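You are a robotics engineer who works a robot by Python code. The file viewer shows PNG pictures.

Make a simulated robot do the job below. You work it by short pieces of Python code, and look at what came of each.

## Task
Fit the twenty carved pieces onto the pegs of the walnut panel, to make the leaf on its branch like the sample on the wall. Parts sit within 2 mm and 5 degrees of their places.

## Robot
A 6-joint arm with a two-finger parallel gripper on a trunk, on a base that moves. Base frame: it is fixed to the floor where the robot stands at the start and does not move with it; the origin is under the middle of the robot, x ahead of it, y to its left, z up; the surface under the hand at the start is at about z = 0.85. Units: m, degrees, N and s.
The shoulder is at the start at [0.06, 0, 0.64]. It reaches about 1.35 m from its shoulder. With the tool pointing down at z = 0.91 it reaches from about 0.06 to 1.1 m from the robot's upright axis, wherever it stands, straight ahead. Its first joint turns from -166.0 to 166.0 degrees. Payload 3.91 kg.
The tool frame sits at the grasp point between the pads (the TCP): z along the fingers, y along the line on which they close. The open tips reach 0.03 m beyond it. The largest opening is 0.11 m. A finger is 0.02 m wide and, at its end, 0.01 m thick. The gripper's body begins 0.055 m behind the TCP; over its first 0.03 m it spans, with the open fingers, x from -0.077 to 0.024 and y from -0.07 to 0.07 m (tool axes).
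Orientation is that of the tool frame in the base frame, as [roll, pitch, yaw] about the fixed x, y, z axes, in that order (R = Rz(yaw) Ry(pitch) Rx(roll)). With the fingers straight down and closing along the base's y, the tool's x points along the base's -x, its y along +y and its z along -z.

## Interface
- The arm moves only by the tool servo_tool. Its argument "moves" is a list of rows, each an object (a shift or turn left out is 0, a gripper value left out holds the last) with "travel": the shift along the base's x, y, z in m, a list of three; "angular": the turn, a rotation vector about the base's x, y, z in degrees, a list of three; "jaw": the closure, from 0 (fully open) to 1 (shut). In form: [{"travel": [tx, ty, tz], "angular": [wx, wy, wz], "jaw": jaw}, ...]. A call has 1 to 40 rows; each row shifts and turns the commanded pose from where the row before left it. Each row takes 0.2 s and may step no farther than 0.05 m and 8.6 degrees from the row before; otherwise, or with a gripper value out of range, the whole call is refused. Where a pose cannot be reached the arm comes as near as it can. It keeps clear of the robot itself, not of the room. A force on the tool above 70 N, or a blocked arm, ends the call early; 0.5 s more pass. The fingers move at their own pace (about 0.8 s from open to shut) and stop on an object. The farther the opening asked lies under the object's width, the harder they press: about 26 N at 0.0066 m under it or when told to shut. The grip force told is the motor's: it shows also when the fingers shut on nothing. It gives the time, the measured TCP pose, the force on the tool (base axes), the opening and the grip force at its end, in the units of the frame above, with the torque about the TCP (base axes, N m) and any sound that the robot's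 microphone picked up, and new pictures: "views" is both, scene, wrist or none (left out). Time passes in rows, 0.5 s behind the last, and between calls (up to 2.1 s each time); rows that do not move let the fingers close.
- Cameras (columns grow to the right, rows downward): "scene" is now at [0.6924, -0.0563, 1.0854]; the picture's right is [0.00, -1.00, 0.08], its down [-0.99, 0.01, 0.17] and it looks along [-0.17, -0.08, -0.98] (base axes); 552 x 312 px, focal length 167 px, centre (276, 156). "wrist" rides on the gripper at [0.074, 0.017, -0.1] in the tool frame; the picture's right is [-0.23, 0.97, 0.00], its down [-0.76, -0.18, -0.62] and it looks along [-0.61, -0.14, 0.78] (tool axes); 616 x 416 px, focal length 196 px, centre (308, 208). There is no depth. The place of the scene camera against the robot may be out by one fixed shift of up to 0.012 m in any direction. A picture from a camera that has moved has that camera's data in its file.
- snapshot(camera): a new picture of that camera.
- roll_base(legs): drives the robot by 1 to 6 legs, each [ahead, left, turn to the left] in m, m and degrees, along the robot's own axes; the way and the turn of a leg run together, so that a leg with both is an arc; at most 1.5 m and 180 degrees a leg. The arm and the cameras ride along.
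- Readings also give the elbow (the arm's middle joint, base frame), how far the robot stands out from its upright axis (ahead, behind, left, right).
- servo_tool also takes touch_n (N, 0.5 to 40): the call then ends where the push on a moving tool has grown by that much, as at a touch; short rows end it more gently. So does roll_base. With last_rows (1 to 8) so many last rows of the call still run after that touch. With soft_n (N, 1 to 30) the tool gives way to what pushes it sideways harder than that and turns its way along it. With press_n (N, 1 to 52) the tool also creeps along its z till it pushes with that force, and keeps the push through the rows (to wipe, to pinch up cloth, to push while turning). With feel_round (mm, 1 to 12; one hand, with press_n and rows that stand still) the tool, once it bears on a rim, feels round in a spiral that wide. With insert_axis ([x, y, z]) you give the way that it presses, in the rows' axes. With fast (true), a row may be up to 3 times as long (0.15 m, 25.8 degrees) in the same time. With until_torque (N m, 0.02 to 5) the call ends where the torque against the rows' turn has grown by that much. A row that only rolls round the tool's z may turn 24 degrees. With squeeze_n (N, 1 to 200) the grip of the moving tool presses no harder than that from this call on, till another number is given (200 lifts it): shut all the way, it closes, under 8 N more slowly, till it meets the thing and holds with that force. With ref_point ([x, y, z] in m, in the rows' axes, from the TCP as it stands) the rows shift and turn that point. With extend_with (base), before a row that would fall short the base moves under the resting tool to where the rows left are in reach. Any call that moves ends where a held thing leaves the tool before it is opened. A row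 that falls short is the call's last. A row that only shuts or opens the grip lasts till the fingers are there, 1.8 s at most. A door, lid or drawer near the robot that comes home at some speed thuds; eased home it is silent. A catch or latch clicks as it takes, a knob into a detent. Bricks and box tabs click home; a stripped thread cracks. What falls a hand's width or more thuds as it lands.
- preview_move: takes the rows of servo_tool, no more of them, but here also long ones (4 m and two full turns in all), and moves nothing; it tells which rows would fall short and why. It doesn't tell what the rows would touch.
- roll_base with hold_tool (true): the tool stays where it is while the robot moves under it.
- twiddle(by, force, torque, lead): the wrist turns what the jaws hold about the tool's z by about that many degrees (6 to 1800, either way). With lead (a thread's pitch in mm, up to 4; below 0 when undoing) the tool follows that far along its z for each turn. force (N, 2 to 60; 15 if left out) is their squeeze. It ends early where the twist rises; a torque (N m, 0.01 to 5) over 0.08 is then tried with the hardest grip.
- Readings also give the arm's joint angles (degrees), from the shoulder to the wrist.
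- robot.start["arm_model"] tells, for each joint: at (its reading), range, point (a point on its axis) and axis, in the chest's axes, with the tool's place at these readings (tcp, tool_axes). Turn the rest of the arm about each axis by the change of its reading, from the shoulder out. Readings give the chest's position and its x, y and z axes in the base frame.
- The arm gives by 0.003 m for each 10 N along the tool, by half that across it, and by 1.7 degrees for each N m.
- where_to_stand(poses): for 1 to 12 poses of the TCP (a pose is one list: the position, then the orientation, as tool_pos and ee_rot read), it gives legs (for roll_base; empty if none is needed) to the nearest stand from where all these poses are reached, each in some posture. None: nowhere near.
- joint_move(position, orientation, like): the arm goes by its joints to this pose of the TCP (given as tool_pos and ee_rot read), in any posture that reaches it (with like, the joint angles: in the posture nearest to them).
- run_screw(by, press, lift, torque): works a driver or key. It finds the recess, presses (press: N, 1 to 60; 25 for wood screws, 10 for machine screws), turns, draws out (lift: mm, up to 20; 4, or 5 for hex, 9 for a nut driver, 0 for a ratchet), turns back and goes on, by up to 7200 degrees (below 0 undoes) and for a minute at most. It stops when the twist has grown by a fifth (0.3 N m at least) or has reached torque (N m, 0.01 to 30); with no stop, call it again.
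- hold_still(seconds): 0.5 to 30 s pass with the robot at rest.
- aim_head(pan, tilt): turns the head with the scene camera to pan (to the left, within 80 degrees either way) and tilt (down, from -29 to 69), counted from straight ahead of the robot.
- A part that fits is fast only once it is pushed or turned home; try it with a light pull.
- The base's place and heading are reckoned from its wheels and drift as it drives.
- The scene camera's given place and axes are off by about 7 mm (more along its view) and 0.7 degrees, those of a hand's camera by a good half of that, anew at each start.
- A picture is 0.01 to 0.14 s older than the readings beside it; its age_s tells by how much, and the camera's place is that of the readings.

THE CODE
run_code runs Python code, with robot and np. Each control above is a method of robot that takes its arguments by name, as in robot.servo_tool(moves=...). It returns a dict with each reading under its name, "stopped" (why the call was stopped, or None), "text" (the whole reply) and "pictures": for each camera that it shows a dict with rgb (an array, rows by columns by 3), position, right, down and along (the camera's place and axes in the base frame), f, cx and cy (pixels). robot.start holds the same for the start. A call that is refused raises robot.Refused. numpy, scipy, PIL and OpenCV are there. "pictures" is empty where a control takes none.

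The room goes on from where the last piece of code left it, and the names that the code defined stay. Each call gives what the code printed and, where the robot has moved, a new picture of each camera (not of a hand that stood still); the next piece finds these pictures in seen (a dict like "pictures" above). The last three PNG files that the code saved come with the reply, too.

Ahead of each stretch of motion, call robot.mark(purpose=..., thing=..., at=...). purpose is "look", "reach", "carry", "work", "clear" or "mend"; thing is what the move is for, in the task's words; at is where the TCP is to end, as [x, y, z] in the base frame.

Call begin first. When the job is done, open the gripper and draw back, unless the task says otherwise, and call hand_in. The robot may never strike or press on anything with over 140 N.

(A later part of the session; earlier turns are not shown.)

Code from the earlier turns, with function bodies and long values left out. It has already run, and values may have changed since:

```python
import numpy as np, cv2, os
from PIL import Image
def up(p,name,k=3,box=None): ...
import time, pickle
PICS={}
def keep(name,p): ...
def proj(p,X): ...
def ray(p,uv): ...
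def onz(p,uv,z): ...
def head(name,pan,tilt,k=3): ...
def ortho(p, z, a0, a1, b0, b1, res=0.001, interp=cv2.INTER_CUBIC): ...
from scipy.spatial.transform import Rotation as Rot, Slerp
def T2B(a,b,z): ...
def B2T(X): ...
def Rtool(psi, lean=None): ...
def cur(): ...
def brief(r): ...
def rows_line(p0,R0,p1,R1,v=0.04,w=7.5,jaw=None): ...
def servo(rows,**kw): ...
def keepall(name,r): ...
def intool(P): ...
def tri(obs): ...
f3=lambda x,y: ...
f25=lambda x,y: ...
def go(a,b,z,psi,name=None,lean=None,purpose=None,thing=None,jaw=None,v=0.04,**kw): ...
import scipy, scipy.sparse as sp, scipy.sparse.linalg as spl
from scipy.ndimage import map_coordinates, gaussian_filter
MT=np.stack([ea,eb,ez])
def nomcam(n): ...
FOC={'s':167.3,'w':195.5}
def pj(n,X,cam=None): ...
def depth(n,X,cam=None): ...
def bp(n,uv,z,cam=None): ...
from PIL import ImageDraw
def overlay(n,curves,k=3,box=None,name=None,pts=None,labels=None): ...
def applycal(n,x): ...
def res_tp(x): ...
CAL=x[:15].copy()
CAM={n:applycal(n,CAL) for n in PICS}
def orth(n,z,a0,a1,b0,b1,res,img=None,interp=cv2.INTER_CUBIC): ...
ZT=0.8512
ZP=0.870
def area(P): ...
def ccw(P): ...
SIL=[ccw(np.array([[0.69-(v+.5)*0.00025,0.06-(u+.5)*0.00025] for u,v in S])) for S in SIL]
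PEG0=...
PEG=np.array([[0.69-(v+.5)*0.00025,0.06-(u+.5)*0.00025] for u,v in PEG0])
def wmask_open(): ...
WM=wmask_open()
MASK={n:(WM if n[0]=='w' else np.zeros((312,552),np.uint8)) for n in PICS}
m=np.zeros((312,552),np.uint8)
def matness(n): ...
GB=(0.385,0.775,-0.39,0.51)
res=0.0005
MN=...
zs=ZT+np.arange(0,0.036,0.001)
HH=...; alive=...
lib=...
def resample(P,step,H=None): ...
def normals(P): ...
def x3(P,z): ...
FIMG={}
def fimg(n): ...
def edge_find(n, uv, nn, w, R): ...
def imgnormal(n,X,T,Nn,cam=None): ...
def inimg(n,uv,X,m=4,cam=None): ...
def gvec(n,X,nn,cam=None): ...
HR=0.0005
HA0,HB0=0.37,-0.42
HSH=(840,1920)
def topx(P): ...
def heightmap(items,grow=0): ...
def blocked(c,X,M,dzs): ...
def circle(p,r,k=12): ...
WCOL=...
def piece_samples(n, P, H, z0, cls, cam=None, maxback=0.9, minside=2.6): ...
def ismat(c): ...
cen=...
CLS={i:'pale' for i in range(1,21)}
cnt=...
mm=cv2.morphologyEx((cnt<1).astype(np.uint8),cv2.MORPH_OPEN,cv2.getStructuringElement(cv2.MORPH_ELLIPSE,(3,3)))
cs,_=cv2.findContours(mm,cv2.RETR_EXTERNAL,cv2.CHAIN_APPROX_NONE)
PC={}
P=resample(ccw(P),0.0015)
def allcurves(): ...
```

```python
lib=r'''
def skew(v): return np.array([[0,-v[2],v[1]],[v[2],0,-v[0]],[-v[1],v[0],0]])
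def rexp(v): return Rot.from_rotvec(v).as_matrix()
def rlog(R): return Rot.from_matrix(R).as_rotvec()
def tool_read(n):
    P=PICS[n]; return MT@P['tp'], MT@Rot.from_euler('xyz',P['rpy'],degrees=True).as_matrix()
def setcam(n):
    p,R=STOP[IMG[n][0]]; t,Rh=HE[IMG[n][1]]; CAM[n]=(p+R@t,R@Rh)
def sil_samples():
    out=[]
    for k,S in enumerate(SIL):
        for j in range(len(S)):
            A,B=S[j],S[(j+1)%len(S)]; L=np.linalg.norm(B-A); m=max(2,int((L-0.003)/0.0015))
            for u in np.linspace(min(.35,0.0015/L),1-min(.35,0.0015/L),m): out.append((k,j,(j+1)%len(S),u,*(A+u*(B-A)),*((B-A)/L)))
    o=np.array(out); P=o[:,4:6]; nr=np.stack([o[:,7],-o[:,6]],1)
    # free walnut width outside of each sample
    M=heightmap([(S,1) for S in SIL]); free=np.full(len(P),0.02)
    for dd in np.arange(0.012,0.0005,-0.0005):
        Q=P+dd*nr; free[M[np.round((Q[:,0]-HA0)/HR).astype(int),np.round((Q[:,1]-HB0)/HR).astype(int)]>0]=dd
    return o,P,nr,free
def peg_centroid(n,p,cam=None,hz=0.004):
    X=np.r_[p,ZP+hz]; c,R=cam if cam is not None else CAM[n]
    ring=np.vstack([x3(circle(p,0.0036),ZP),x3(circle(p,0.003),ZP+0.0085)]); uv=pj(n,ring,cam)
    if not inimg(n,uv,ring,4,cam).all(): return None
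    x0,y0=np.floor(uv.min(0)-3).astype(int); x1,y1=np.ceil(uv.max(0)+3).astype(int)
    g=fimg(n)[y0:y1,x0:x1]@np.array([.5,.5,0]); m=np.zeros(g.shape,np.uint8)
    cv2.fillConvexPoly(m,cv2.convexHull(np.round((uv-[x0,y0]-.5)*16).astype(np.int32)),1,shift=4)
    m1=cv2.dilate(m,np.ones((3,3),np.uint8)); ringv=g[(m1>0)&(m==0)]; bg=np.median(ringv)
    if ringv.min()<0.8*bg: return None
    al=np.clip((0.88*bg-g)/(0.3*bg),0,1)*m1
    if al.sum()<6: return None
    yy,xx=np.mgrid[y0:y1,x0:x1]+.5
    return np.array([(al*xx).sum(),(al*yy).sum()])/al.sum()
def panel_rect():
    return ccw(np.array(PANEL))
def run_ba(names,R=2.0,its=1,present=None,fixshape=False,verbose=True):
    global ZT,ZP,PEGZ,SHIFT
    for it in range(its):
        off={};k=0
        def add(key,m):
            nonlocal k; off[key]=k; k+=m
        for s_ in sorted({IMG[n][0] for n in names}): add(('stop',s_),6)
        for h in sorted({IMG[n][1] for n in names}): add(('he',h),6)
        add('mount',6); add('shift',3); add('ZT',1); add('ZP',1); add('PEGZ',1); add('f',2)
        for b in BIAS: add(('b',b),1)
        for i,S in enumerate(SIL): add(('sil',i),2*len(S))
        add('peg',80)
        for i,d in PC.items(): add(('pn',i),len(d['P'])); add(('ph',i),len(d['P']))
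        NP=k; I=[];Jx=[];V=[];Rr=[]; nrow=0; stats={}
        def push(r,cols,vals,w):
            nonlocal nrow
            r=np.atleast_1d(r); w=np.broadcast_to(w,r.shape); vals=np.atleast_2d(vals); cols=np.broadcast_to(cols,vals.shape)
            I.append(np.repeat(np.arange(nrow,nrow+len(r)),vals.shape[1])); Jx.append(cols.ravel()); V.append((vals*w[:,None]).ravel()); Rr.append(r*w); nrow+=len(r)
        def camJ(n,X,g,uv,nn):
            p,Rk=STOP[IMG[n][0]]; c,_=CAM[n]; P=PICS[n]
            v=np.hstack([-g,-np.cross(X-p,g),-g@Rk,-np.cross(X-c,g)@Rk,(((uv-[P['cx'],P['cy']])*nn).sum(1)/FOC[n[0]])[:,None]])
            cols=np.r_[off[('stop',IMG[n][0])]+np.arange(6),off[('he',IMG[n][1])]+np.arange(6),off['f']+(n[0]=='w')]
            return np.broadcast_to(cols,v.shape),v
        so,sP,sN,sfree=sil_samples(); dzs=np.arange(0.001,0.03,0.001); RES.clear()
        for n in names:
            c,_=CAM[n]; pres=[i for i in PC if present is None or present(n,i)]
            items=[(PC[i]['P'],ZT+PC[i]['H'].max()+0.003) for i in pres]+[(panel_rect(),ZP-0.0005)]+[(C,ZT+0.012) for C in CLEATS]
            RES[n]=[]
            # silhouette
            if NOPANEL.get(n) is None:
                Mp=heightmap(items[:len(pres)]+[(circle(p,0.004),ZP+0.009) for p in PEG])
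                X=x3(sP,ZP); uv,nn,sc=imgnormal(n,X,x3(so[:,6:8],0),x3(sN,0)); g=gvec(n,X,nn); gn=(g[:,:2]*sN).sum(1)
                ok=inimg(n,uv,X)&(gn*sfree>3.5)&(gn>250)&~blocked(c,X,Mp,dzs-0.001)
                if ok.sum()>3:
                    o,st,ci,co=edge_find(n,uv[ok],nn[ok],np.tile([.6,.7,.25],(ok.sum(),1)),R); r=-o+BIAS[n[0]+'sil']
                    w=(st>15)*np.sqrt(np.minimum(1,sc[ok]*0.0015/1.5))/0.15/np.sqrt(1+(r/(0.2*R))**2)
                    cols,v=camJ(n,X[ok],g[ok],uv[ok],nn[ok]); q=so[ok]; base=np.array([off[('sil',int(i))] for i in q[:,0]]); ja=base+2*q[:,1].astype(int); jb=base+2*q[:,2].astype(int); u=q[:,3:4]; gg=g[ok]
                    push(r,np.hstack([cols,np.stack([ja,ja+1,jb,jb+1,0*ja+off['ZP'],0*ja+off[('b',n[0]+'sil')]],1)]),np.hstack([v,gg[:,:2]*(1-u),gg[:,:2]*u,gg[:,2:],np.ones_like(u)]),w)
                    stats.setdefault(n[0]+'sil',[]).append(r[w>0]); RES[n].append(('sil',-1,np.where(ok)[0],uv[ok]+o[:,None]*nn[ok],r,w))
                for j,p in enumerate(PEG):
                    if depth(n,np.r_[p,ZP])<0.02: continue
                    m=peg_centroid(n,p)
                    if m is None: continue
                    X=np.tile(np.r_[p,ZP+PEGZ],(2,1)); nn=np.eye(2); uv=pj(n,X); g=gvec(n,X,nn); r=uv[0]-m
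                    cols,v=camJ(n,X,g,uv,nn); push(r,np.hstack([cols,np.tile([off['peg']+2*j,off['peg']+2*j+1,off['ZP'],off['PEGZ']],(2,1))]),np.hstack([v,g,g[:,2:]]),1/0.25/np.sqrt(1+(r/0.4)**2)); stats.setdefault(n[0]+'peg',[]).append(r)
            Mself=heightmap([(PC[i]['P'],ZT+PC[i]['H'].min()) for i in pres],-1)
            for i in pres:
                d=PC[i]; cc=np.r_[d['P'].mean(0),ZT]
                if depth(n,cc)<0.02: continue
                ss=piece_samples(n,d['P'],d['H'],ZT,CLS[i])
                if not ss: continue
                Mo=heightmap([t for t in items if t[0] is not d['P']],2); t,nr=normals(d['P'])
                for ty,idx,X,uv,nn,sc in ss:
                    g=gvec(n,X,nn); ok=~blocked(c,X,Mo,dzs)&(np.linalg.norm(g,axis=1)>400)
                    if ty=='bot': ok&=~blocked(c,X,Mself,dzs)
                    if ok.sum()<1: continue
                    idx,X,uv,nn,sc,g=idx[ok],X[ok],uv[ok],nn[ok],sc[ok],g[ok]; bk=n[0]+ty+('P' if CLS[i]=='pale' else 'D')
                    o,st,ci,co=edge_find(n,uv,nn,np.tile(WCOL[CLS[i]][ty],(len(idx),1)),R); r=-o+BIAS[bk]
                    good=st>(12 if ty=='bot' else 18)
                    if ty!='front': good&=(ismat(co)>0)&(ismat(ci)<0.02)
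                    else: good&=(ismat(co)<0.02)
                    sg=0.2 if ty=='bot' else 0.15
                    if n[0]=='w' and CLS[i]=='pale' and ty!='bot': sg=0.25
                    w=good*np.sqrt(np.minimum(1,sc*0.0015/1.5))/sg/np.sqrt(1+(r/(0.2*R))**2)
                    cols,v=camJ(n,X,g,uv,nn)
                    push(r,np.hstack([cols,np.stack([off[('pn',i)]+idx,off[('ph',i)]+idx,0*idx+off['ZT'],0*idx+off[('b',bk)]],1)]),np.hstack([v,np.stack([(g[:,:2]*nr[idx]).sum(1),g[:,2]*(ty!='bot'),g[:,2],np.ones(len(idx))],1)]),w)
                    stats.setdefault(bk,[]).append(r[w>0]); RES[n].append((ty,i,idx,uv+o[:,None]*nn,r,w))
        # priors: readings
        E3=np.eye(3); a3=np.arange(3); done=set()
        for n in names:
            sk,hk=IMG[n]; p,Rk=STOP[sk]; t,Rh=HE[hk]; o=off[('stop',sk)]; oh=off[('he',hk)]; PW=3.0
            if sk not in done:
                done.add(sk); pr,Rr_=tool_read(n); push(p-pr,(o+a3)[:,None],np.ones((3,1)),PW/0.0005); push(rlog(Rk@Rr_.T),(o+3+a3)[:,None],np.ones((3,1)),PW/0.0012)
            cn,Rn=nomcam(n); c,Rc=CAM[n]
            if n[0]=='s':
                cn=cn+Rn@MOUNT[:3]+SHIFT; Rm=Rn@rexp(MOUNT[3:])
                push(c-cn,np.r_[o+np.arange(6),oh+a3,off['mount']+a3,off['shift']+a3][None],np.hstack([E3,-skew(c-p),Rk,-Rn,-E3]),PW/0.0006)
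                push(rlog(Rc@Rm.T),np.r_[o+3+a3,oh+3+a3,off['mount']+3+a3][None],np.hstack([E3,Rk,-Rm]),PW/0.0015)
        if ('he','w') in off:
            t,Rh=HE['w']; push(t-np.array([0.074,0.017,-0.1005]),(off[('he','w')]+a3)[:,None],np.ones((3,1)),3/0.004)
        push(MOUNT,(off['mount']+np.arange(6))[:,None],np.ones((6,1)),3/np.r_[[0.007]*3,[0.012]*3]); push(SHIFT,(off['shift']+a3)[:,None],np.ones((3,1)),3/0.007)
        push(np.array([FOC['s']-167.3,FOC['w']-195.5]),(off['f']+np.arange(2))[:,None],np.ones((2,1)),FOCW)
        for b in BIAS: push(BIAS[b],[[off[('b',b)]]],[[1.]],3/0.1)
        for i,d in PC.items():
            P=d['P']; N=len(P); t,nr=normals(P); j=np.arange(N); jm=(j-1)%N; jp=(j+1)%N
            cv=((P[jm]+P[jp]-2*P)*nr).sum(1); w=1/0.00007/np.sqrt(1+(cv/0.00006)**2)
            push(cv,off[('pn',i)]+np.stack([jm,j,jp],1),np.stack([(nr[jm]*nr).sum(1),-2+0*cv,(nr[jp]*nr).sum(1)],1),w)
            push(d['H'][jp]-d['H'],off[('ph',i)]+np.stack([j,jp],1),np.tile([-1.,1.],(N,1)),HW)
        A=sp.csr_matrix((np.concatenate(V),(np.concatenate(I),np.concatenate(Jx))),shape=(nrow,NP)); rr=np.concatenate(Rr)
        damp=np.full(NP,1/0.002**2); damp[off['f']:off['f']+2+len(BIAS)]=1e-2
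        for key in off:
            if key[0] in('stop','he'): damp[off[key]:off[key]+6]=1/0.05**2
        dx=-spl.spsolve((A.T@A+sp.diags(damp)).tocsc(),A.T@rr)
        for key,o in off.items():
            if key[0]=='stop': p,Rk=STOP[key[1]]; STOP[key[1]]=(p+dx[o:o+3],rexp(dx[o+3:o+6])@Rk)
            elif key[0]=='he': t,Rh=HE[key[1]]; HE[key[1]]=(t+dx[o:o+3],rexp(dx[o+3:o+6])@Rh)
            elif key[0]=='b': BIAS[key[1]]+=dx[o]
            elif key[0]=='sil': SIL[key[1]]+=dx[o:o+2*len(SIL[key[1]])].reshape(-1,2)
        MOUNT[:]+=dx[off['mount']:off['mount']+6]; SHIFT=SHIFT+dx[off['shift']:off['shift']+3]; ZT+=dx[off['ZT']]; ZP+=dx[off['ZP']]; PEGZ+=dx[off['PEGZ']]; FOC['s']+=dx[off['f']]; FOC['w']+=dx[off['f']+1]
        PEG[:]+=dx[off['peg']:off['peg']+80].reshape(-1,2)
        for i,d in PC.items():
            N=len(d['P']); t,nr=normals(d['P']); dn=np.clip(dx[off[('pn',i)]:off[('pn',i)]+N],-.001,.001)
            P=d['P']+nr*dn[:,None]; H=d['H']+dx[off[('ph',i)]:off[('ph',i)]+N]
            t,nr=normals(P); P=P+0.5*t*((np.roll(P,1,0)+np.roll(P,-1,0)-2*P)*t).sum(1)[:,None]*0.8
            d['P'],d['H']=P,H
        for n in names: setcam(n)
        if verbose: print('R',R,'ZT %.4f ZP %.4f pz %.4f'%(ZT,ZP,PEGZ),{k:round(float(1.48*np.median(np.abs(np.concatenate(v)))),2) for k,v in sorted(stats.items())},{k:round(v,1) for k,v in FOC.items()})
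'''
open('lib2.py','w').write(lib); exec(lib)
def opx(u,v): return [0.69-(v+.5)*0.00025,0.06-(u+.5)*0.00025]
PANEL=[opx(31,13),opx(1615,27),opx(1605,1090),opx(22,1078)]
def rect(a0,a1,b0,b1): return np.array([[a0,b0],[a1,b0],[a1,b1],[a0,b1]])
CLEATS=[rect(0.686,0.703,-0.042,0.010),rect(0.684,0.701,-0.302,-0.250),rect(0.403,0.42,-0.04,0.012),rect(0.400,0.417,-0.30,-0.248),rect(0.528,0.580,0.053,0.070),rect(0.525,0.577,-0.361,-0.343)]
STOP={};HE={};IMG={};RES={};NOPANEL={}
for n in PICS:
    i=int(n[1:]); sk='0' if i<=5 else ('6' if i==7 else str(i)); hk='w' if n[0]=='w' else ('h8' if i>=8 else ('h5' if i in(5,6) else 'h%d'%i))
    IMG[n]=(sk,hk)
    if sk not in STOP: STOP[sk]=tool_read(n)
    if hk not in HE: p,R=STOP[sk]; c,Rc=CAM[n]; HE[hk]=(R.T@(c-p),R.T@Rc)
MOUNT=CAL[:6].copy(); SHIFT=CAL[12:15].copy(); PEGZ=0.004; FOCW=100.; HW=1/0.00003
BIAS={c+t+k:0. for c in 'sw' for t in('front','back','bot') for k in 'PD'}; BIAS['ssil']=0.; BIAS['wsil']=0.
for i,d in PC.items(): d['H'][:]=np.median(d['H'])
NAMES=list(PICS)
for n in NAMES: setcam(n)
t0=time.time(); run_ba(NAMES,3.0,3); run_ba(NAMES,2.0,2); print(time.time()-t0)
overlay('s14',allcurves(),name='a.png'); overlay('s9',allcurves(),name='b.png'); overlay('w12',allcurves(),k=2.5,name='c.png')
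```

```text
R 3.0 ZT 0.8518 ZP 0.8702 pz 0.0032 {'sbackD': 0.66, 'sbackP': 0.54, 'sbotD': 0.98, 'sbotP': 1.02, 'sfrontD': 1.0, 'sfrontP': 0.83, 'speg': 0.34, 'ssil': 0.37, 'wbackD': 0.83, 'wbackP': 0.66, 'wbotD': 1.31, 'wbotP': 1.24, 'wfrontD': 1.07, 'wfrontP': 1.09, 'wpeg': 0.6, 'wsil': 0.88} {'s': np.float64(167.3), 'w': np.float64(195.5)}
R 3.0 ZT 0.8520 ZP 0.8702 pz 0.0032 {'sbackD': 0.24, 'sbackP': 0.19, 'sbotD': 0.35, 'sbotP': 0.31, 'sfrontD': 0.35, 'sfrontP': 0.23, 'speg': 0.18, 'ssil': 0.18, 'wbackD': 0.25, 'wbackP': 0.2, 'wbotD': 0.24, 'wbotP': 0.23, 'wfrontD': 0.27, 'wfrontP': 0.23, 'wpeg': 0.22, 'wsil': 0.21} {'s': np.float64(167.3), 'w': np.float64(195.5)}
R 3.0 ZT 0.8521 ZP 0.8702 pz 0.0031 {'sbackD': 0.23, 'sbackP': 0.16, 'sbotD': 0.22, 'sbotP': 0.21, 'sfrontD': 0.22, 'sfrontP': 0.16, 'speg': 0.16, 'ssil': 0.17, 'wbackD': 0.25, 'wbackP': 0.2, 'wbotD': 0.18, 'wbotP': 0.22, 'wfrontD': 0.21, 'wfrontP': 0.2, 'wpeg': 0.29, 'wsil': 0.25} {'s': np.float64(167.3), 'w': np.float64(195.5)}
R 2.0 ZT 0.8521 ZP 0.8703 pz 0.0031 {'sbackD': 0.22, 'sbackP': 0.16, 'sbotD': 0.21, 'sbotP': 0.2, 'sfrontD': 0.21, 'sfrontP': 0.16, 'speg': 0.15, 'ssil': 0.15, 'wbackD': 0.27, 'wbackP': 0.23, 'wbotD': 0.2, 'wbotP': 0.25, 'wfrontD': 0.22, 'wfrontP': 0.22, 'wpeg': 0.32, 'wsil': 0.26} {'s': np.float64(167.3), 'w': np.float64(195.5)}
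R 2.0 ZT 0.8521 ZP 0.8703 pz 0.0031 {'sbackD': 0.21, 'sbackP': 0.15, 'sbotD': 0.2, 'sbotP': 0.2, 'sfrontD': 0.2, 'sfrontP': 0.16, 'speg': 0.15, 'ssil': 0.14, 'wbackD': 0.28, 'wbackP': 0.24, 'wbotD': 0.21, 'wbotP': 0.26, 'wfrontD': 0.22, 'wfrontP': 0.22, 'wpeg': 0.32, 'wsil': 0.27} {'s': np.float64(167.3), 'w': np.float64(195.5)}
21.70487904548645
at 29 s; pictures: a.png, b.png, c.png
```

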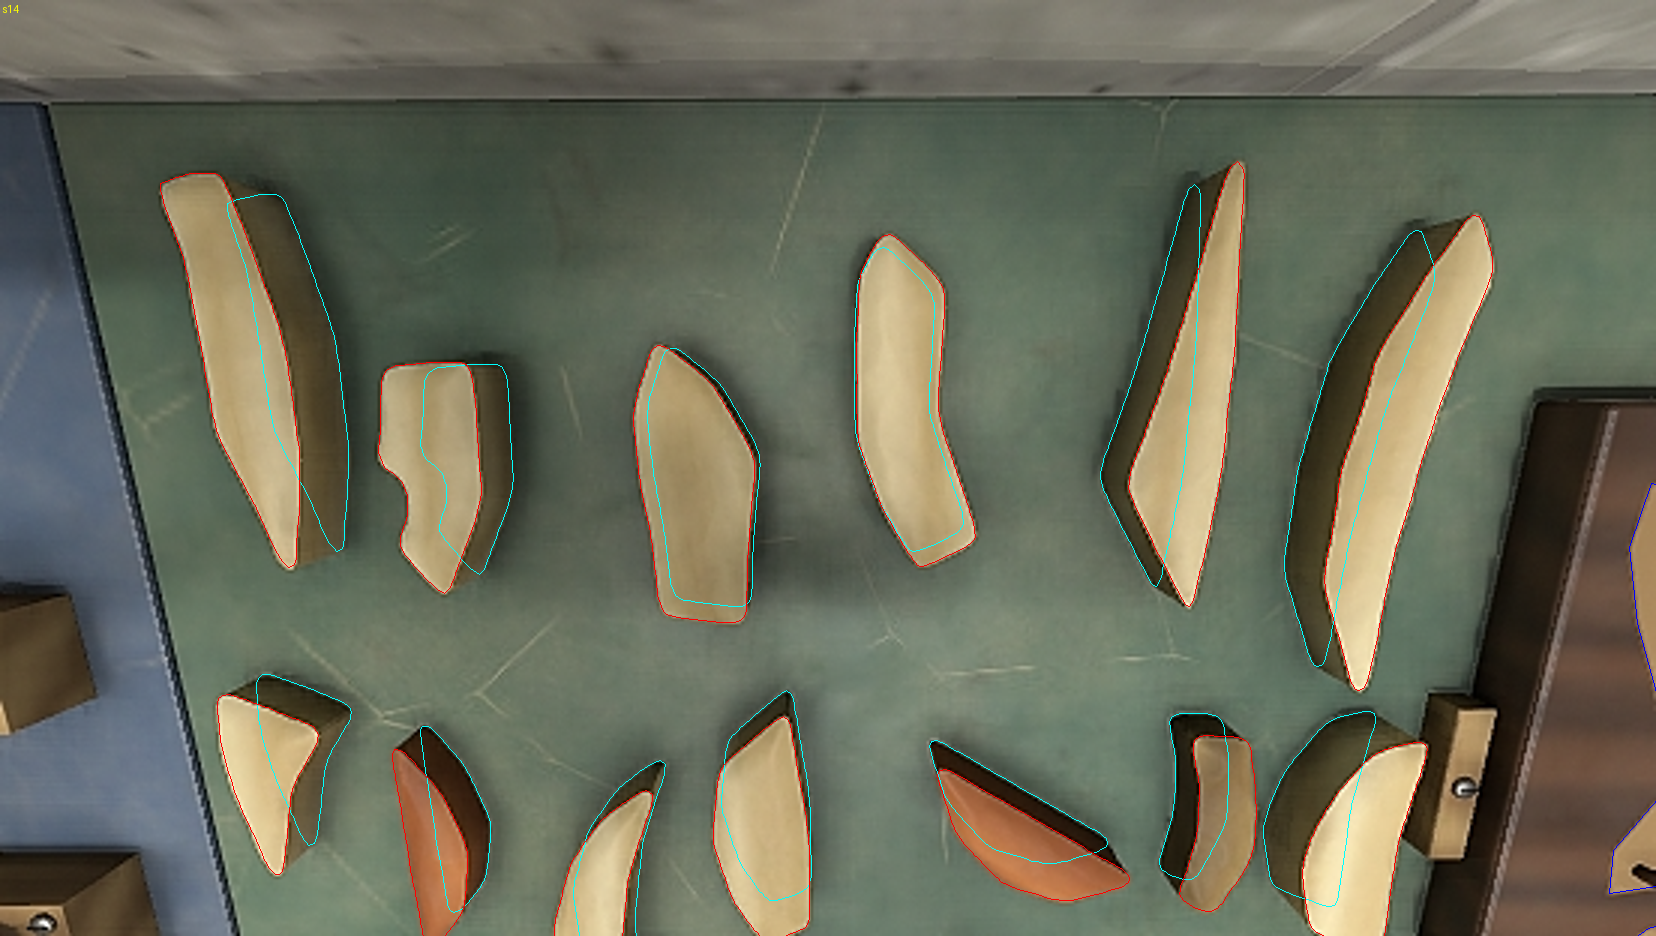

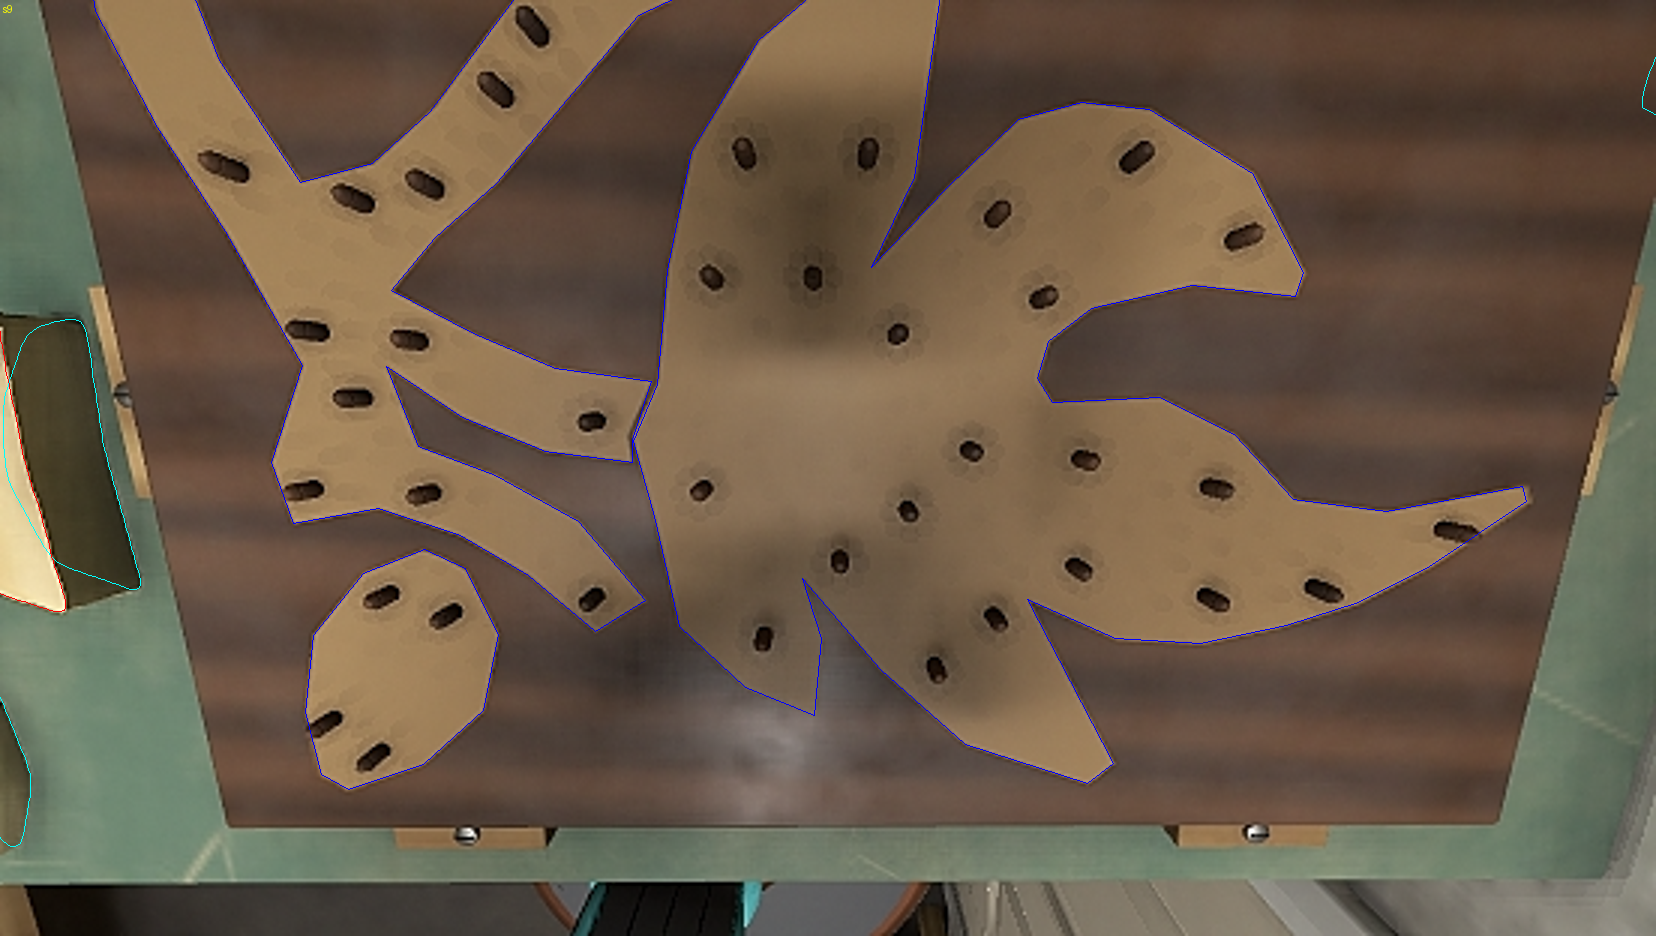

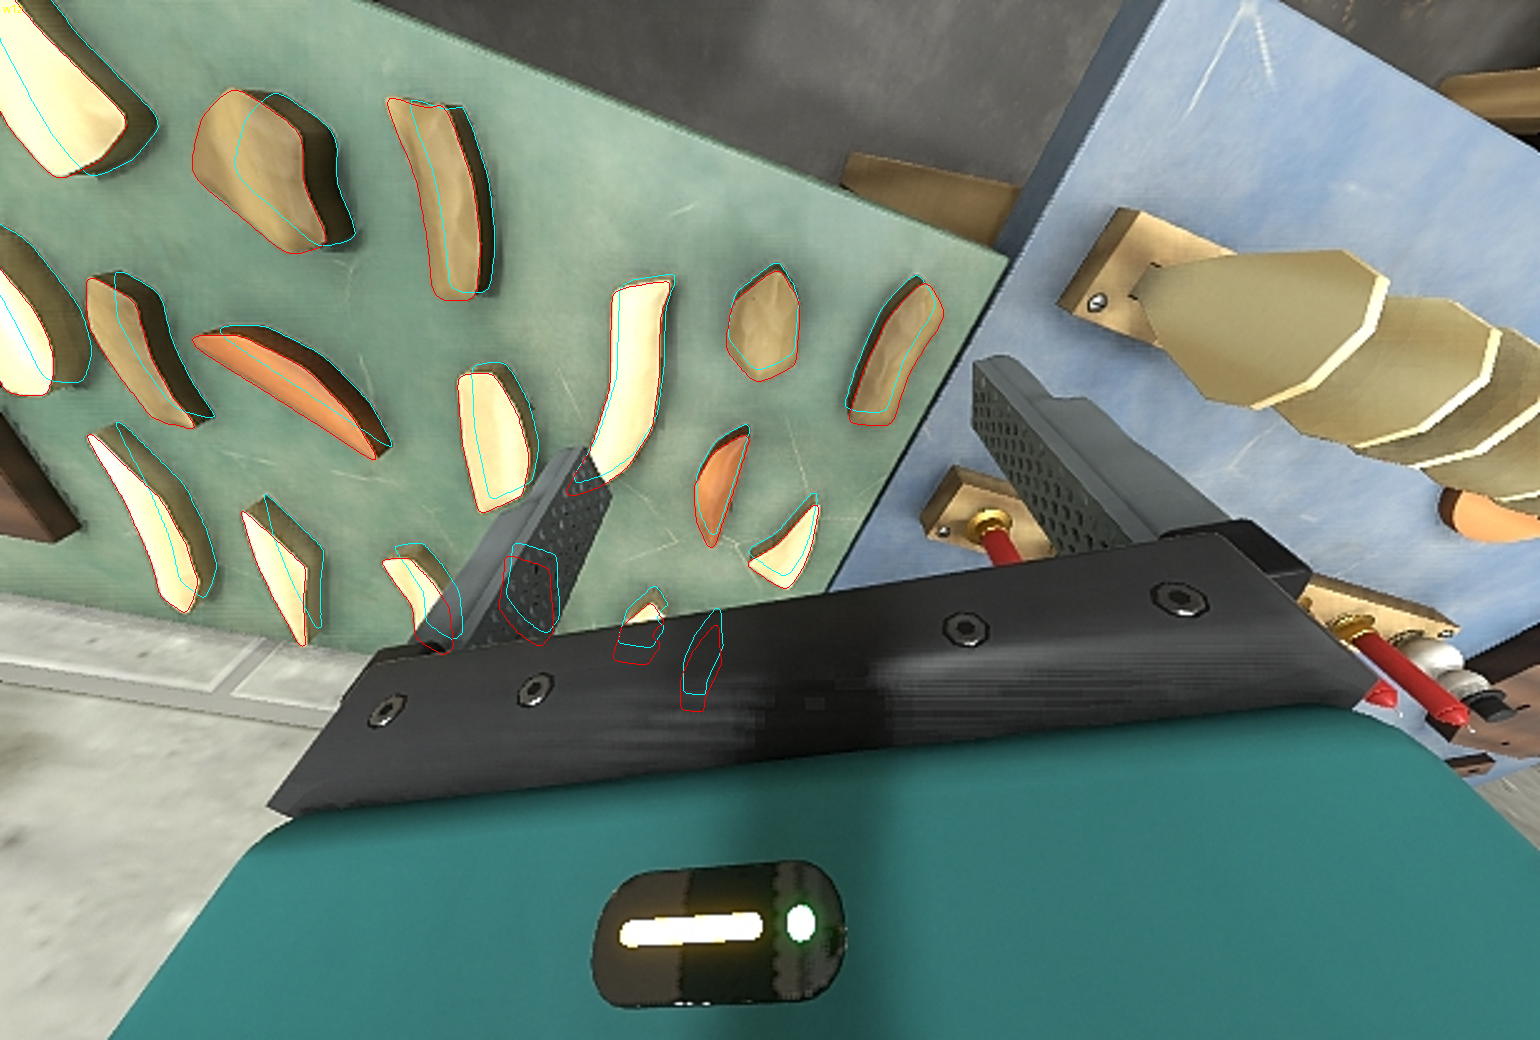

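```python
def analyse(cam):
    # per-image pose + shared radial terms on the residuals
    rows=[];
    for n in NAMES:
        if n[0]!=cam: continue
        A=[];b=[];W=[];Dd=[]
        so,sP,sN,_=sil_samples()
        for ty,i,idx,m,r,w in RES[n]:
            if ty=='sil':
                idx=np.minimum(idx,len(sP)-1); X=bp(n,m,ZP); j=np.argmin(((X[:,None,:2]-sP[None])**2).sum(-1),1); T=x3(so[j,6:8],0); Nn=x3(sN[j],0)
            else:
                d=PC[i]; t,nr=normals(d['P']); X=x3(d['P'],ZT+d['H']*(ty!='bot'))[idx]; T=x3(t[idx],0); Nn=x3(nr[idx],0)
            uv,nn,_=imgnormal(n,X,T,Nn); g=gvec(n,X,nn); q=(uv-[PICS[n]['cx'],PICS[n]['cy']]); rr=(q**2).sum(1)/FOC[cam]**2; qn=(q*nn).sum(1)
            A.append(np.hstack([-g,-np.cross(X-CAM[n][0],g)])); Dd.append(np.stack([qn,qn*rr,qn*rr**2,nn[:,0],nn[:,1],q[:,0]*nn[:,0]],1)); b.append(r); W.append(w)
        A=np.vstack(A);b=np.concatenate(b);W=np.concatenate(W);Dd=np.vstack(Dd)
        x=np.linalg.lstsq(A*W[:,None],-b*W,rcond=None)[0]; r2=b+A@x
        print(n,(W>0).sum(),'mad %.2f -> %.2f'%(1.48*np.median(abs(b[W>0])),1.48*np.median(abs(r2[W>0]))),(x[:3]*1000).round(2),np.degrees(x[3:]).round(2))
        Pm=lambda Y:Y-(A*W[:,None])@np.linalg.lstsq(A*W[:,None],Y,rcond=None)[0]
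        rows.append((Pm(Dd*W[:,None]),r2*W))
    D=np.vstack([r[0] for r in rows]); b=np.concatenate([r[1] for r in rows])
    for cols in ([0],[0,1],[0,1,2],[0,1,2,3,4,5]):
        x=np.linalg.lstsq(D[:,cols],-b,rcond=None)[0]; print(cols,x.round(5),(b**2).mean(),((b+D[:,cols]@x)**2).mean())
analyse('s'); analyse('w'); print(BIAS)
```

```text
s0 3285 mad 0.14 -> 0.14 [-0. -0.  0.] [-0. -0. -0.]
s1 1708 mad 0.10 -> 0.10 [-0.08  0.    0.02] [-0.   -0.01  0.  ]
s2 1146 mad 0.09 -> 0.09 [-0.02  0.06 -0.12] [-0.02  0.    0.  ]
s3 1305 mad 0.09 -> 0.09 [-0.05 -0.   -0.03] [ 0.   -0.01  0.01]
s4 1755 mad 0.15 -> 0.15 [ 0.03 -0.03  0.  ] [ 0.01  0.01 -0.  ]
s5 3178 mad 0.24 -> 0.13 [-0.71 -0.13 -0.05] [ 0.02 -0.06 -0.01]
s6 2528 mad 0.17 -> 0.13 [ 0.19 -0.04  0.12] [-0.01  0.01  0.01]
s7 815 mad 0.11 -> 0.12 [-0.04  0.01  0.01] [-0.   -0.01 -0.  ]
s8 660 mad 0.39 -> 0.27 [ 0.78 -0.06 -0.06] [0.01 0.17 0.  ]
s9 1129 mad 0.21 -> 0.11 [-0.18  0.   -0.12] [ 0.03 -0.03  0.02]
s10 1337 mad 0.13 -> 0.13 [-0.01 -0.   -0.01] [-0. -0. -0.]
s11 1355 mad 0.18 -> 0.17 [-0.15 -0.05 -0.01] [ 0.01 -0.03 -0.01]
s12 1338 mad 0.51 -> 0.25 [-0.85 -0.04 -0.14] [-0.02  0.02 -0.05]
s13 1514 mad 0.23 -> 0.19 [-0.43  0.05 -0.15] [-0.03 -0.01 -0.01]
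s14 1649 mad 0.18 -> 0.16 [0.11 0.01 0.01] [-0.01  0.01  0.02]
s15 1937 mad 0.20 -> 0.14 [0.22 0.01 0.06] [-0.01  0.01  0.02]
[0] [-0.00032] 0.5024204263702147 0.5023260569277531
[0, 1] [-0.00015  0.00012] 0.5024204263702147 0.5010116800737087
[0, 1, 2] [-1.4e-04  1.0e-04  1.0e-05] 0.5024204263702147 0.50100802563157
[0, 1, 2, 3, 4, 5] [-4.1000e-04  9.0000e-05  0.0000e+00 -2.0842e-01 -6.9600e-02  1.2000e-04] 0.5024204263702147 0.4972149012633542
w0 2561 mad 0.23 -> 0.14 [ 0.26 -0.03  0.07] [ 0.01 -0.01 -0.01]
w6 2275 mad 0.30 -> 0.15 [-0.09  0.27  0.21] [-0.03  0.07 -0.04]
w8 596 mad 0.91 -> 0.12 [ 0.2  -0.39  0.52] [0.02 0.27 0.2 ]
w9 1136 mad 0.39 -> 0.14 [ 0.58 -0.   -0.35] [ 0.02 -0.01 -0.01]
w10 1537 mad 0.16 -> 0.16 [ 0.13 -0.07  0.03] [0.01 0.02 0.02]
w11 1598 mad 0.18 -> 0.15 [ 0.16  0.06 -0.05] [ 0.01 -0.02  0.  ]
w12 1790 mad 0.25 -> 0.18 [ 0.24  0.15 -0.26] [-0.03 -0.04 -0.02]
w13 1552 mad 0.21 -> 0.18 [ 0.51  0.11 -0.06] [-0.02  0.04 -0.05]
w14 1938 mad 0.16 -> 0.14 [-0.02  0.07  0.05] [0.   0.02 0.01]
w15 2172 mad 0.32 -> 0.15 [-0.23  0.22  0.06] [-0.01  0.04  0.01]
[0] [0.00021] 0.3859323765416698 0.3858743001521681
[0, 1] [ 0.00015 -0.0001 ] 0.3859323765416698 0.38544372209545213
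[0, 1, 2] [ 1.0e-05  1.2e-04 -7.0e-05] 0.3859323765416698 0.3851933654562637
[0, 1, 2, 3, 4, 5] [-4.2000e-04 -1.0000e-05 -4.0000e-05  2.7242e-01  3.0889e-01  8.7000e-04] 0.3859323765416698 0.37695465376482196
{'sfrontP': np.float64(0.0337762057486074), 'sfrontD': np.float64(-0.1000148101924928), 'sbackP': np.float64(0.02636817234262875), 'sbackD': np.float64(-0.07649160557143413), 'sbotP': np.float64(-0.028792667667462902), 'sbotD': np.float64(-0.20136876404024942), 'wfrontP': np.float64(0.228169110912031), 'wfrontD': np.float64(0.14176945937442234), 'wbackP': np.float64(-0.003156129059598599), 'wbackD': np.float64(-0.17228240718455562), 'wbotP': np.float64(0.0940416256706408), 'wbotD': np.float64(0.01279579695087495), 'ssil': np.float64(0.05831850758362119), 'wsil': np.float64(0.09395345410737227)}
at 29 s; pictures: none, as the robot has not moved
```

```python
lib=open('lib2.py').read()
lib=lib.replace("CAM[n]=(p+R@t,R@Rh)","CAM[n]=(p+R@t+SHIFT*(n[0]=='s'),R@Rh)")
lib=lib.replace("v=np.hstack([-g,-np.cross(X-p,g),","v=np.hstack([-g*(n[0]=='s'),-g,-np.cross(X-p-SHIFT*(n[0]=='s'),g),")
lib=lib.replace("cols=np.r_[off[('stop',IMG[n][0])]+np.arange(6),","cols=np.r_[off['shift']+np.arange(3),off[('stop',IMG[n][0])]+np.arange(6),")
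lib=lib.replace("off['mount']+a3,off['shift']+a3][None],np.hstack([E3,-skew(c-p),Rk,-Rn,-E3])","off['mount']+a3][None],np.hstack([E3,-skew(c-SHIFT-p),Rk,-Rn])")
open('lib2.py','w').write(lib); exec(lib)
for hk in HE:
    if hk=='w': continue
    n=[n for n in IMG if IMG[n][1]==hk][-1]; p,R=STOP[IMG[n][0]]; HE[hk]=(HE[hk][0]-R.T@SHIFT,HE[hk][1])
for n in NAMES: setcam(n)
run_ba(NAMES,4.0,2); run_ba(NAMES,2.5,2); run_ba(NAMES,1.5,3)
print(SHIFT*1000,MOUNT*1000,HE['w'][0]*1000,{k:round(v,2) for k,v in BIAS.items()})
for n in NAMES:
    if n[0]=='w':
        p,R=STOP[IMG[n][0]]; pr,Rr=tool_read(n); print(n,((p-pr)*1000).round(2),np.degrees(rlog(R@Rr.T)).round(2),(p*1000).round(1))
print({i:((d['H'].min()*1000).round(1).item(),(d['H'].max()*1000).round(1).item()) for i,d in sorted(PC.items())})
```

```text
R 4.0 ZT 0.8539 ZP 0.8722 pz 0.0031 {'sbackD': 0.39, 'sbackP': 0.27, 'sbotD': 0.39, 'sbotP': 0.37, 'sfrontD': 0.38, 'sfrontP': 0.3, 'speg': 0.16, 'ssil': 0.19, 'wbackD': 0.3, 'wbackP': 0.24, 'wbotD': 0.22, 'wbotP': 0.25, 'wfrontD': 0.22, 'wfrontP': 0.23, 'wpeg': 0.32, 'wsil': 0.26} {'s': np.float64(167.3), 'w': np.float64(195.5)}
R 4.0 ZT 0.8545 ZP 0.8728 pz 0.0031 {'sbackD': 0.14, 'sbackP': 0.12, 'sbotD': 0.13, 'sbotP': 0.14, 'sfrontD': 0.16, 'sfrontP': 0.13, 'speg': 0.1, 'ssil': 0.08, 'wbackD': 0.15, 'wbackP': 0.15, 'wbotD': 0.12, 'wbotP': 0.14, 'wfrontD': 0.14, 'wfrontP': 0.14, 'wpeg': 0.11, 'wsil': 0.09} {'s': np.float64(167.3), 'w': np.float64(195.5)}
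R 2.5 ZT 0.8546 ZP 0.8728 pz 0.0031 {'sbackD': 0.13, 'sbackP': 0.11, 'sbotD': 0.13, 'sbotP': 0.14, 'sfrontD': 0.14, 'sfrontP': 0.12, 'speg': 0.09, 'ssil': 0.08, 'wbackD': 0.13, 'wbackP': 0.14, 'wbotD': 0.12, 'wbotP': 0.14, 'wfrontD': 0.13, 'wfrontP': 0.13, 'wpeg': 0.11, 'wsil': 0.09} {'s': np.float64(167.3), 'w': np.float64(195.5)}
R 2.5 ZT 0.8546 ZP 0.8729 pz 0.0031 {'sbackD': 0.12, 'sbackP': 0.11, 'sbotD': 0.12, 'sbotP': 0.13, 'sfrontD': 0.13, 'sfrontP': 0.12, 'speg': 0.1, 'ssil': 0.08, 'wbackD': 0.13, 'wbackP': 0.14, 'wbotD': 0.11, 'wbotP': 0.14, 'wfrontD': 0.12, 'wfrontP': 0.13, 'wpeg': 0.1, 'wsil': 0.09} {'s': np.float64(167.3), 'w': np.float64(195.5)}
R 1.5 ZT 0.8543 ZP 0.8726 pz 0.0031 {'sbackD': 0.13, 'sbackP': 0.11, 'sbotD': 0.12, 'sbotP': 0.14, 'sfrontD': 0.13, 'sfrontP': 0.12, 'speg': 0.1, 'ssil': 0.08, 'wbackD': 0.12, 'wbackP': 0.14, 'wbotD': 0.11, 'wbotP': 0.14, 'wfrontD': 0.12, 'wfrontP': 0.13, 'wpeg': 0.1, 'wsil': 0.09} {'s': np.float64(167.3), 'w': np.float64(195.5)}
R 1.5 ZT 0.8542 ZP 0.8724 pz 0.0031 {'sbackD': 0.12, 'sbackP': 0.11, 'sbotD': 0.12, 'sbotP': 0.13, 'sfrontD': 0.13, 'sfrontP': 0.12, 'speg': 0.1, 'ssil': 0.08, 'wbackD': 0.13, 'wbackP': 0.15, 'wbotD': 0.11, 'wbotP': 0.14, 'wfrontD': 0.12, 'wfrontP': 0.13, 'wpeg': 0.1, 'wsil': 0.09} {'s': np.float64(167.3), 'w': np.float64(195.5)}
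R 1.5 ZT 0.8541 ZP 0.8723 pz 0.0031 {'sbackD': 0.13, 'sbackP': 0.11, 'sbotD': 0.12, 'sbotP': 0.14, 'sfrontD': 0.13, 'sfrontP': 0.12, 'speg': 0.1, 'ssil': 0.08, 'wbackD': 0.12, 'wbackP': 0.14, 'wbotD': 0.11, 'wbotP': 0.14, 'wfrontD': 0.12, 'wfrontP': 0.13, 'wpeg': 0.1, 'wsil': 0.09} {'s': np.float64(167.3), 'w': np.float64(195.5)}
[-0.65536775 -5.87555822  2.83875461] [ 8.87047512 -6.36763177 -9.25214244  7.01325773 -3.58403477 11.12353172] [  68.28314662   14.42583539 -102.03109176] {'sfrontP': np.float64(0.03), 'sfrontD': np.float64(0.02), 'sbackP': np.float64(0.01), 'sbackD': np.float64(-0.02), 'sbotP': np.float64(-0.03), 'sbotD': np.float64(-0.08), 'wfrontP': np.float64(0.09), 'wfrontD': np.float64(0.05), 'wbackP': np.float64(0.04), 'wbackD': np.float64(-0.02), 'wbotP': np.float64(-0.04), 'wbotD': np.float64(-0.08), 'ssil': np.float64(0.07), 'wsil': np.float64(0.09)}
w0 [0.02 0.75 0.08] [-0.02 -0.11 -0.01] [ 567.4  205.7 1067.9]
w6 [-0.52 -0.29 -0.24] [-0.08  0.04 -0.04] [4.9890e+02 2.0000e-01 1.0296e+03]
w8 [-0.47 -0.37 -0.06] [ 0.04 -0.03  0.  ] [ 559.9 -250.4  991.3]
w9 [0.43 0.49 0.06] [-0.01  0.02 -0.  ] [ 458.4 -119.2  979.8]
w10 [ 0.68 -0.03 -0.72] [ 0.   -0.03  0.02] [411.9 120.4 989.4]
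w11 [ 0.03 -0.33  0.03] [ 0.02 -0.04  0.08] [390.  279.4 990.7]
w12 [0.69 0.01 0.07] [ 0.01  0.04 -0.01] [440.4 430.1 990. ]
w13 [-0.54  0.23  0.97] [-0.01  0.1   0.01] [590.3 430.1 999.4]
w14 [-0.5   0.05 -0.41] [-0.   -0.04  0.01] [599.6 298.7 991.8]
w15 [-0.26 -0.05  0.25] [ 0.06  0.02 -0.05] [558.9 172.  988. ]
{1: (15.9, 16.3), 2: (15.9, 16.2), 3: (11.8, 12.4), 4: (13.9, 14.4), 5: (15.8, 16.4), 6: (13.9, 14.4), 7: (11.9, 12.2), 8: (11.8, 12.4), 9: (13.8, 14.2), 10: (13.9, 14.3), 11: (13.8, 14.4), 12: (11.5, 12.4), 13: (15.8, 16.2), 14: (15.4, 15.6), 15: (15.4, 16.0), 16: (13.3, 14.2), 17: (17.4, 18.3), 18: (11.8, 12.2), 19: (15.6, 15.8), 20: (13.6, 14.0)}
at 29 s; pictures: none, as the robot has not moved
```

```python
def save_state():
    pickle.dump({k:globals()[k] for k in ['PC','SIL','PEG','STOP','HE','IMG','SHIFT','MOUNT','BIAS','ZT','ZP','PEGZ','CAM','FOC'] },open('state.pkl','wb'))
save_state()
class Plot:
    def __init__(s,a0,a1,b0,b1,k):
        s.a1,s.b1,s.k=a1,b1,k*1000; s.im=Image.new('RGB',(int((b1-b0)*s.k),int((a1-a0)*s.k)),'white'); s.d=ImageDraw.Draw(s.im)
    def px(s,P): P=np.atleast_2d(P); return [(float((s.b1-p[1])*s.k),float((s.a1-p[0])*s.k)) for p in P]
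    def poly(s,P,col='black',fill=None,w=1):
        q=s.px(P)
        if fill: s.d.polygon(q,fill=fill)
        s.d.line(q+q[:1],fill=col,width=w)
    def line(s,P,col='black',w=1): s.d.line(s.px(P),fill=col,width=w)
    def text(s,p,t,col='red',sz=18): s.d.text(s.px(p)[0],str(t),fill=col,font_size=sz,anchor='mm')
def rot2(t): return np.array([[np.cos(t),-np.sin(t)],[np.sin(t),np.cos(t)]])
def centroid(P):
    Q=np.roll(P,-1,0); c=P[:,0]*Q[:,1]-P[:,1]*Q[:,0]; return ((P+Q)*c[:,None]).sum(0)/(3*c.sum())
# signed distance of the silhouette
SR=0.0002; SA0,SB0=0.40,-0.36
m=np.zeros((1500,2150),np.uint8)
for S in SIL: cv2.fillPoly(m,[np.round(np.stack([(S[:,1]-SB0)/SR,(S[:,0]-SA0)/SR],1)*16).astype(np.int32)],1,shift=4)
SD=(scipy.ndimage.distance_transform_edt(1-m)-scipy.ndimage.distance_transform_edt(m))*SR
def sdist(P): return map_coordinates(SD,[(P[...,0]-SA0)/SR,(P[...,1]-SB0)/SR],order=1,mode='nearest')
from scipy.signal import fftconvolve
CAND={}
G=0.0005; ga,gb=np.meshgrid(np.arange(0.41,0.69,G),np.arange(-0.35,0.06,G),indexing='ij'); sdg=sdist(np.stack([ga,gb],-1))
score=(np.exp(-((sdg+0.0005)/0.0007)**2)-np.clip((sdg-0.0006)/0.001,0,4)).astype(np.float32)
for i,d in sorted(PC.items()):
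    P=d['P']-centroid(d['P']); best=[]
    for t in np.arange(0,360,1.5):
        Q=np.round(P@rot2(np.radians(t)).T/G).astype(int); lo=Q.min(0); K=np.zeros(Q.max(0)-lo+1,np.float32); np.add.at(K,tuple((Q-lo).T),1)
        c=cv2.matchTemplate(score,K,cv2.TM_CCORR); j=np.unravel_index(c.argmax(),c.shape); best.append((c[j]*1.5,t,0.41+(j[0]-lo[0])*G,-0.35+(j[1]-lo[1])*G))
    best.sort(reverse=True); out=[]
    for b in best:
        if all(abs((b[1]-o[1]+180)%360-180)>10 or np.hypot(b[2]-o[2],b[3]-o[3])>0.01 for o in out): out.append(b)
    CAND[i]=out[:6]; print(i,CLS[i],'area %.0f'%(area(d['P'])*1e6),[tuple(np.round(o,3).tolist()) for o in out[:3]])
print(sum(area(d['P']) for d in PC.values())*1e6,sum(area(S) for S in SIL)*1e6)
pl=Plot(0.41,0.69,-0.35,0.06,4)
for S in SIL: pl.poly(S,'black','#eeddbb')
for p in PEG: pl.poly(circle(p,0.0025),'black','black')
for i,d in PC.items():
    _,t,a,b=CAND[i][0]; pl.poly((d['P']-centroid(d['P']))@rot2(np.radians(t)).T+[a,b],'blue'); pl.text([a,b],i)
pl.im.save('a.png')
```

```text
1 pale area 2201 [(64.736, 156.0, 0.594, -0.137), (60.372, 22.5, 0.594, 0.005), (60.262, 340.5, 0.604, -0.14)]
2 pale area 1617 [(67.199, 169.5, 0.599, -0.112), (59.415, 289.5, 0.496, -0.25), (54.737, 358.5, 0.621, -0.144)]
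3 pale area 2510 [(106.761, 196.5, 0.503, -0.107), (60.958, 343.5, 0.582, -0.11), (55.292, 309.0, 0.588, -0.172)]
4 pale area 2297 [(61.822, 42.0, 0.472, -0.172), (57.969, 315.0, 0.58, -0.163), (57.224, 10.5, 0.509, -0.103)]
5 pale area 2079 [(66.28, 310.5, 0.607, -0.035), (58.373, 220.5, 0.497, -0.176), (55.61, 142.5, 0.598, -0.129)]
6 pale area 2775 [(101.315, 46.5, 0.488, -0.156), (71.431, 105.0, 0.503, -0.255), (63.179, 357.0, 0.57, -0.106)]
7 pale area 1330 [(118.981, 117.0, 0.509, -0.29), (63.99, 96.0, 0.495, -0.248), (58.193, 339.0, 0.596, -0.11)]
8 orange area 1218 [(84.689, 147.0, 0.48, 0.003), (80.612, 133.5, 0.647, -0.082), (68.601, 316.5, 0.618, -0.046)]
9 pale area 2567 [(121.491, 343.5, 0.599, -0.114), (61.952, 81.0, 0.554, -0.067), (59.041, 253.5, 0.537, -0.102)]
10 pale area 2244 [(67.572, 72.0, 0.5, -0.222), (63.34, 217.5, 0.49, -0.155), (60.159, 165.0, 0.578, -0.108)]
11 orange area 1568 [(88.936, 91.5, 0.468, -0.015), (69.087, 331.5, 0.468, -0.193), (62.993, 204.0, 0.606, -0.208)]
12 brown area 1330 [(99.429, 54.0, 0.515, -0.048), (82.451, 60.0, 0.52, -0.038), (77.716, 249.0, 0.557, -0.049)]
13 pale area 2174 [(65.461, 258.0, 0.531, -0.223), (62.561, 259.5, 0.602, -0.21), (56.118, 27.0, 0.476, -0.186)]
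14 brown area 1353 [(92.769, 201.0, 0.631, 0.021), (85.061, 123.0, 0.65, -0.084), (84.266, 252.0, 0.552, -0.058)]
15 brown area 1147 [(60.402, 316.5, 0.54, -0.002), (49.667, 28.5, 0.485, -0.114), (44.301, 147.0, 0.478, -0.02)]
16 brown area 1330 [(100.024, 63.0, 0.555, -0.052), (75.731, 300.0, 0.648, -0.082), (73.352, 229.5, 0.516, -0.047)]
17 brown area 1461 [(51.507, 93.0, 0.595, -0.223), (47.566, 145.5, 0.588, -0.008), (44.22, 159.0, 0.486, -0.012)]
18 pale area 1776 [(110.181, 57.0, 0.597, -0.223), (63.155, 349.5, 0.626, -0.142), (58.705, 168.0, 0.464, 0.003)]
19 brown area 705 [(43.711, 180.0, 0.552, -0.064), (43.265, 147.0, 0.506, -0.06), (42.251, 223.5, 0.505, -0.29)]
20 brown area 1092 [(65.35, 54.0, 0.516, -0.048), (64.319, 123.0, 0.651, -0.088), (60.424, 195.0, 0.634, 0.023)]
34775.13221066455 38393.07814016546
at 29 s; pictures: a.png
```

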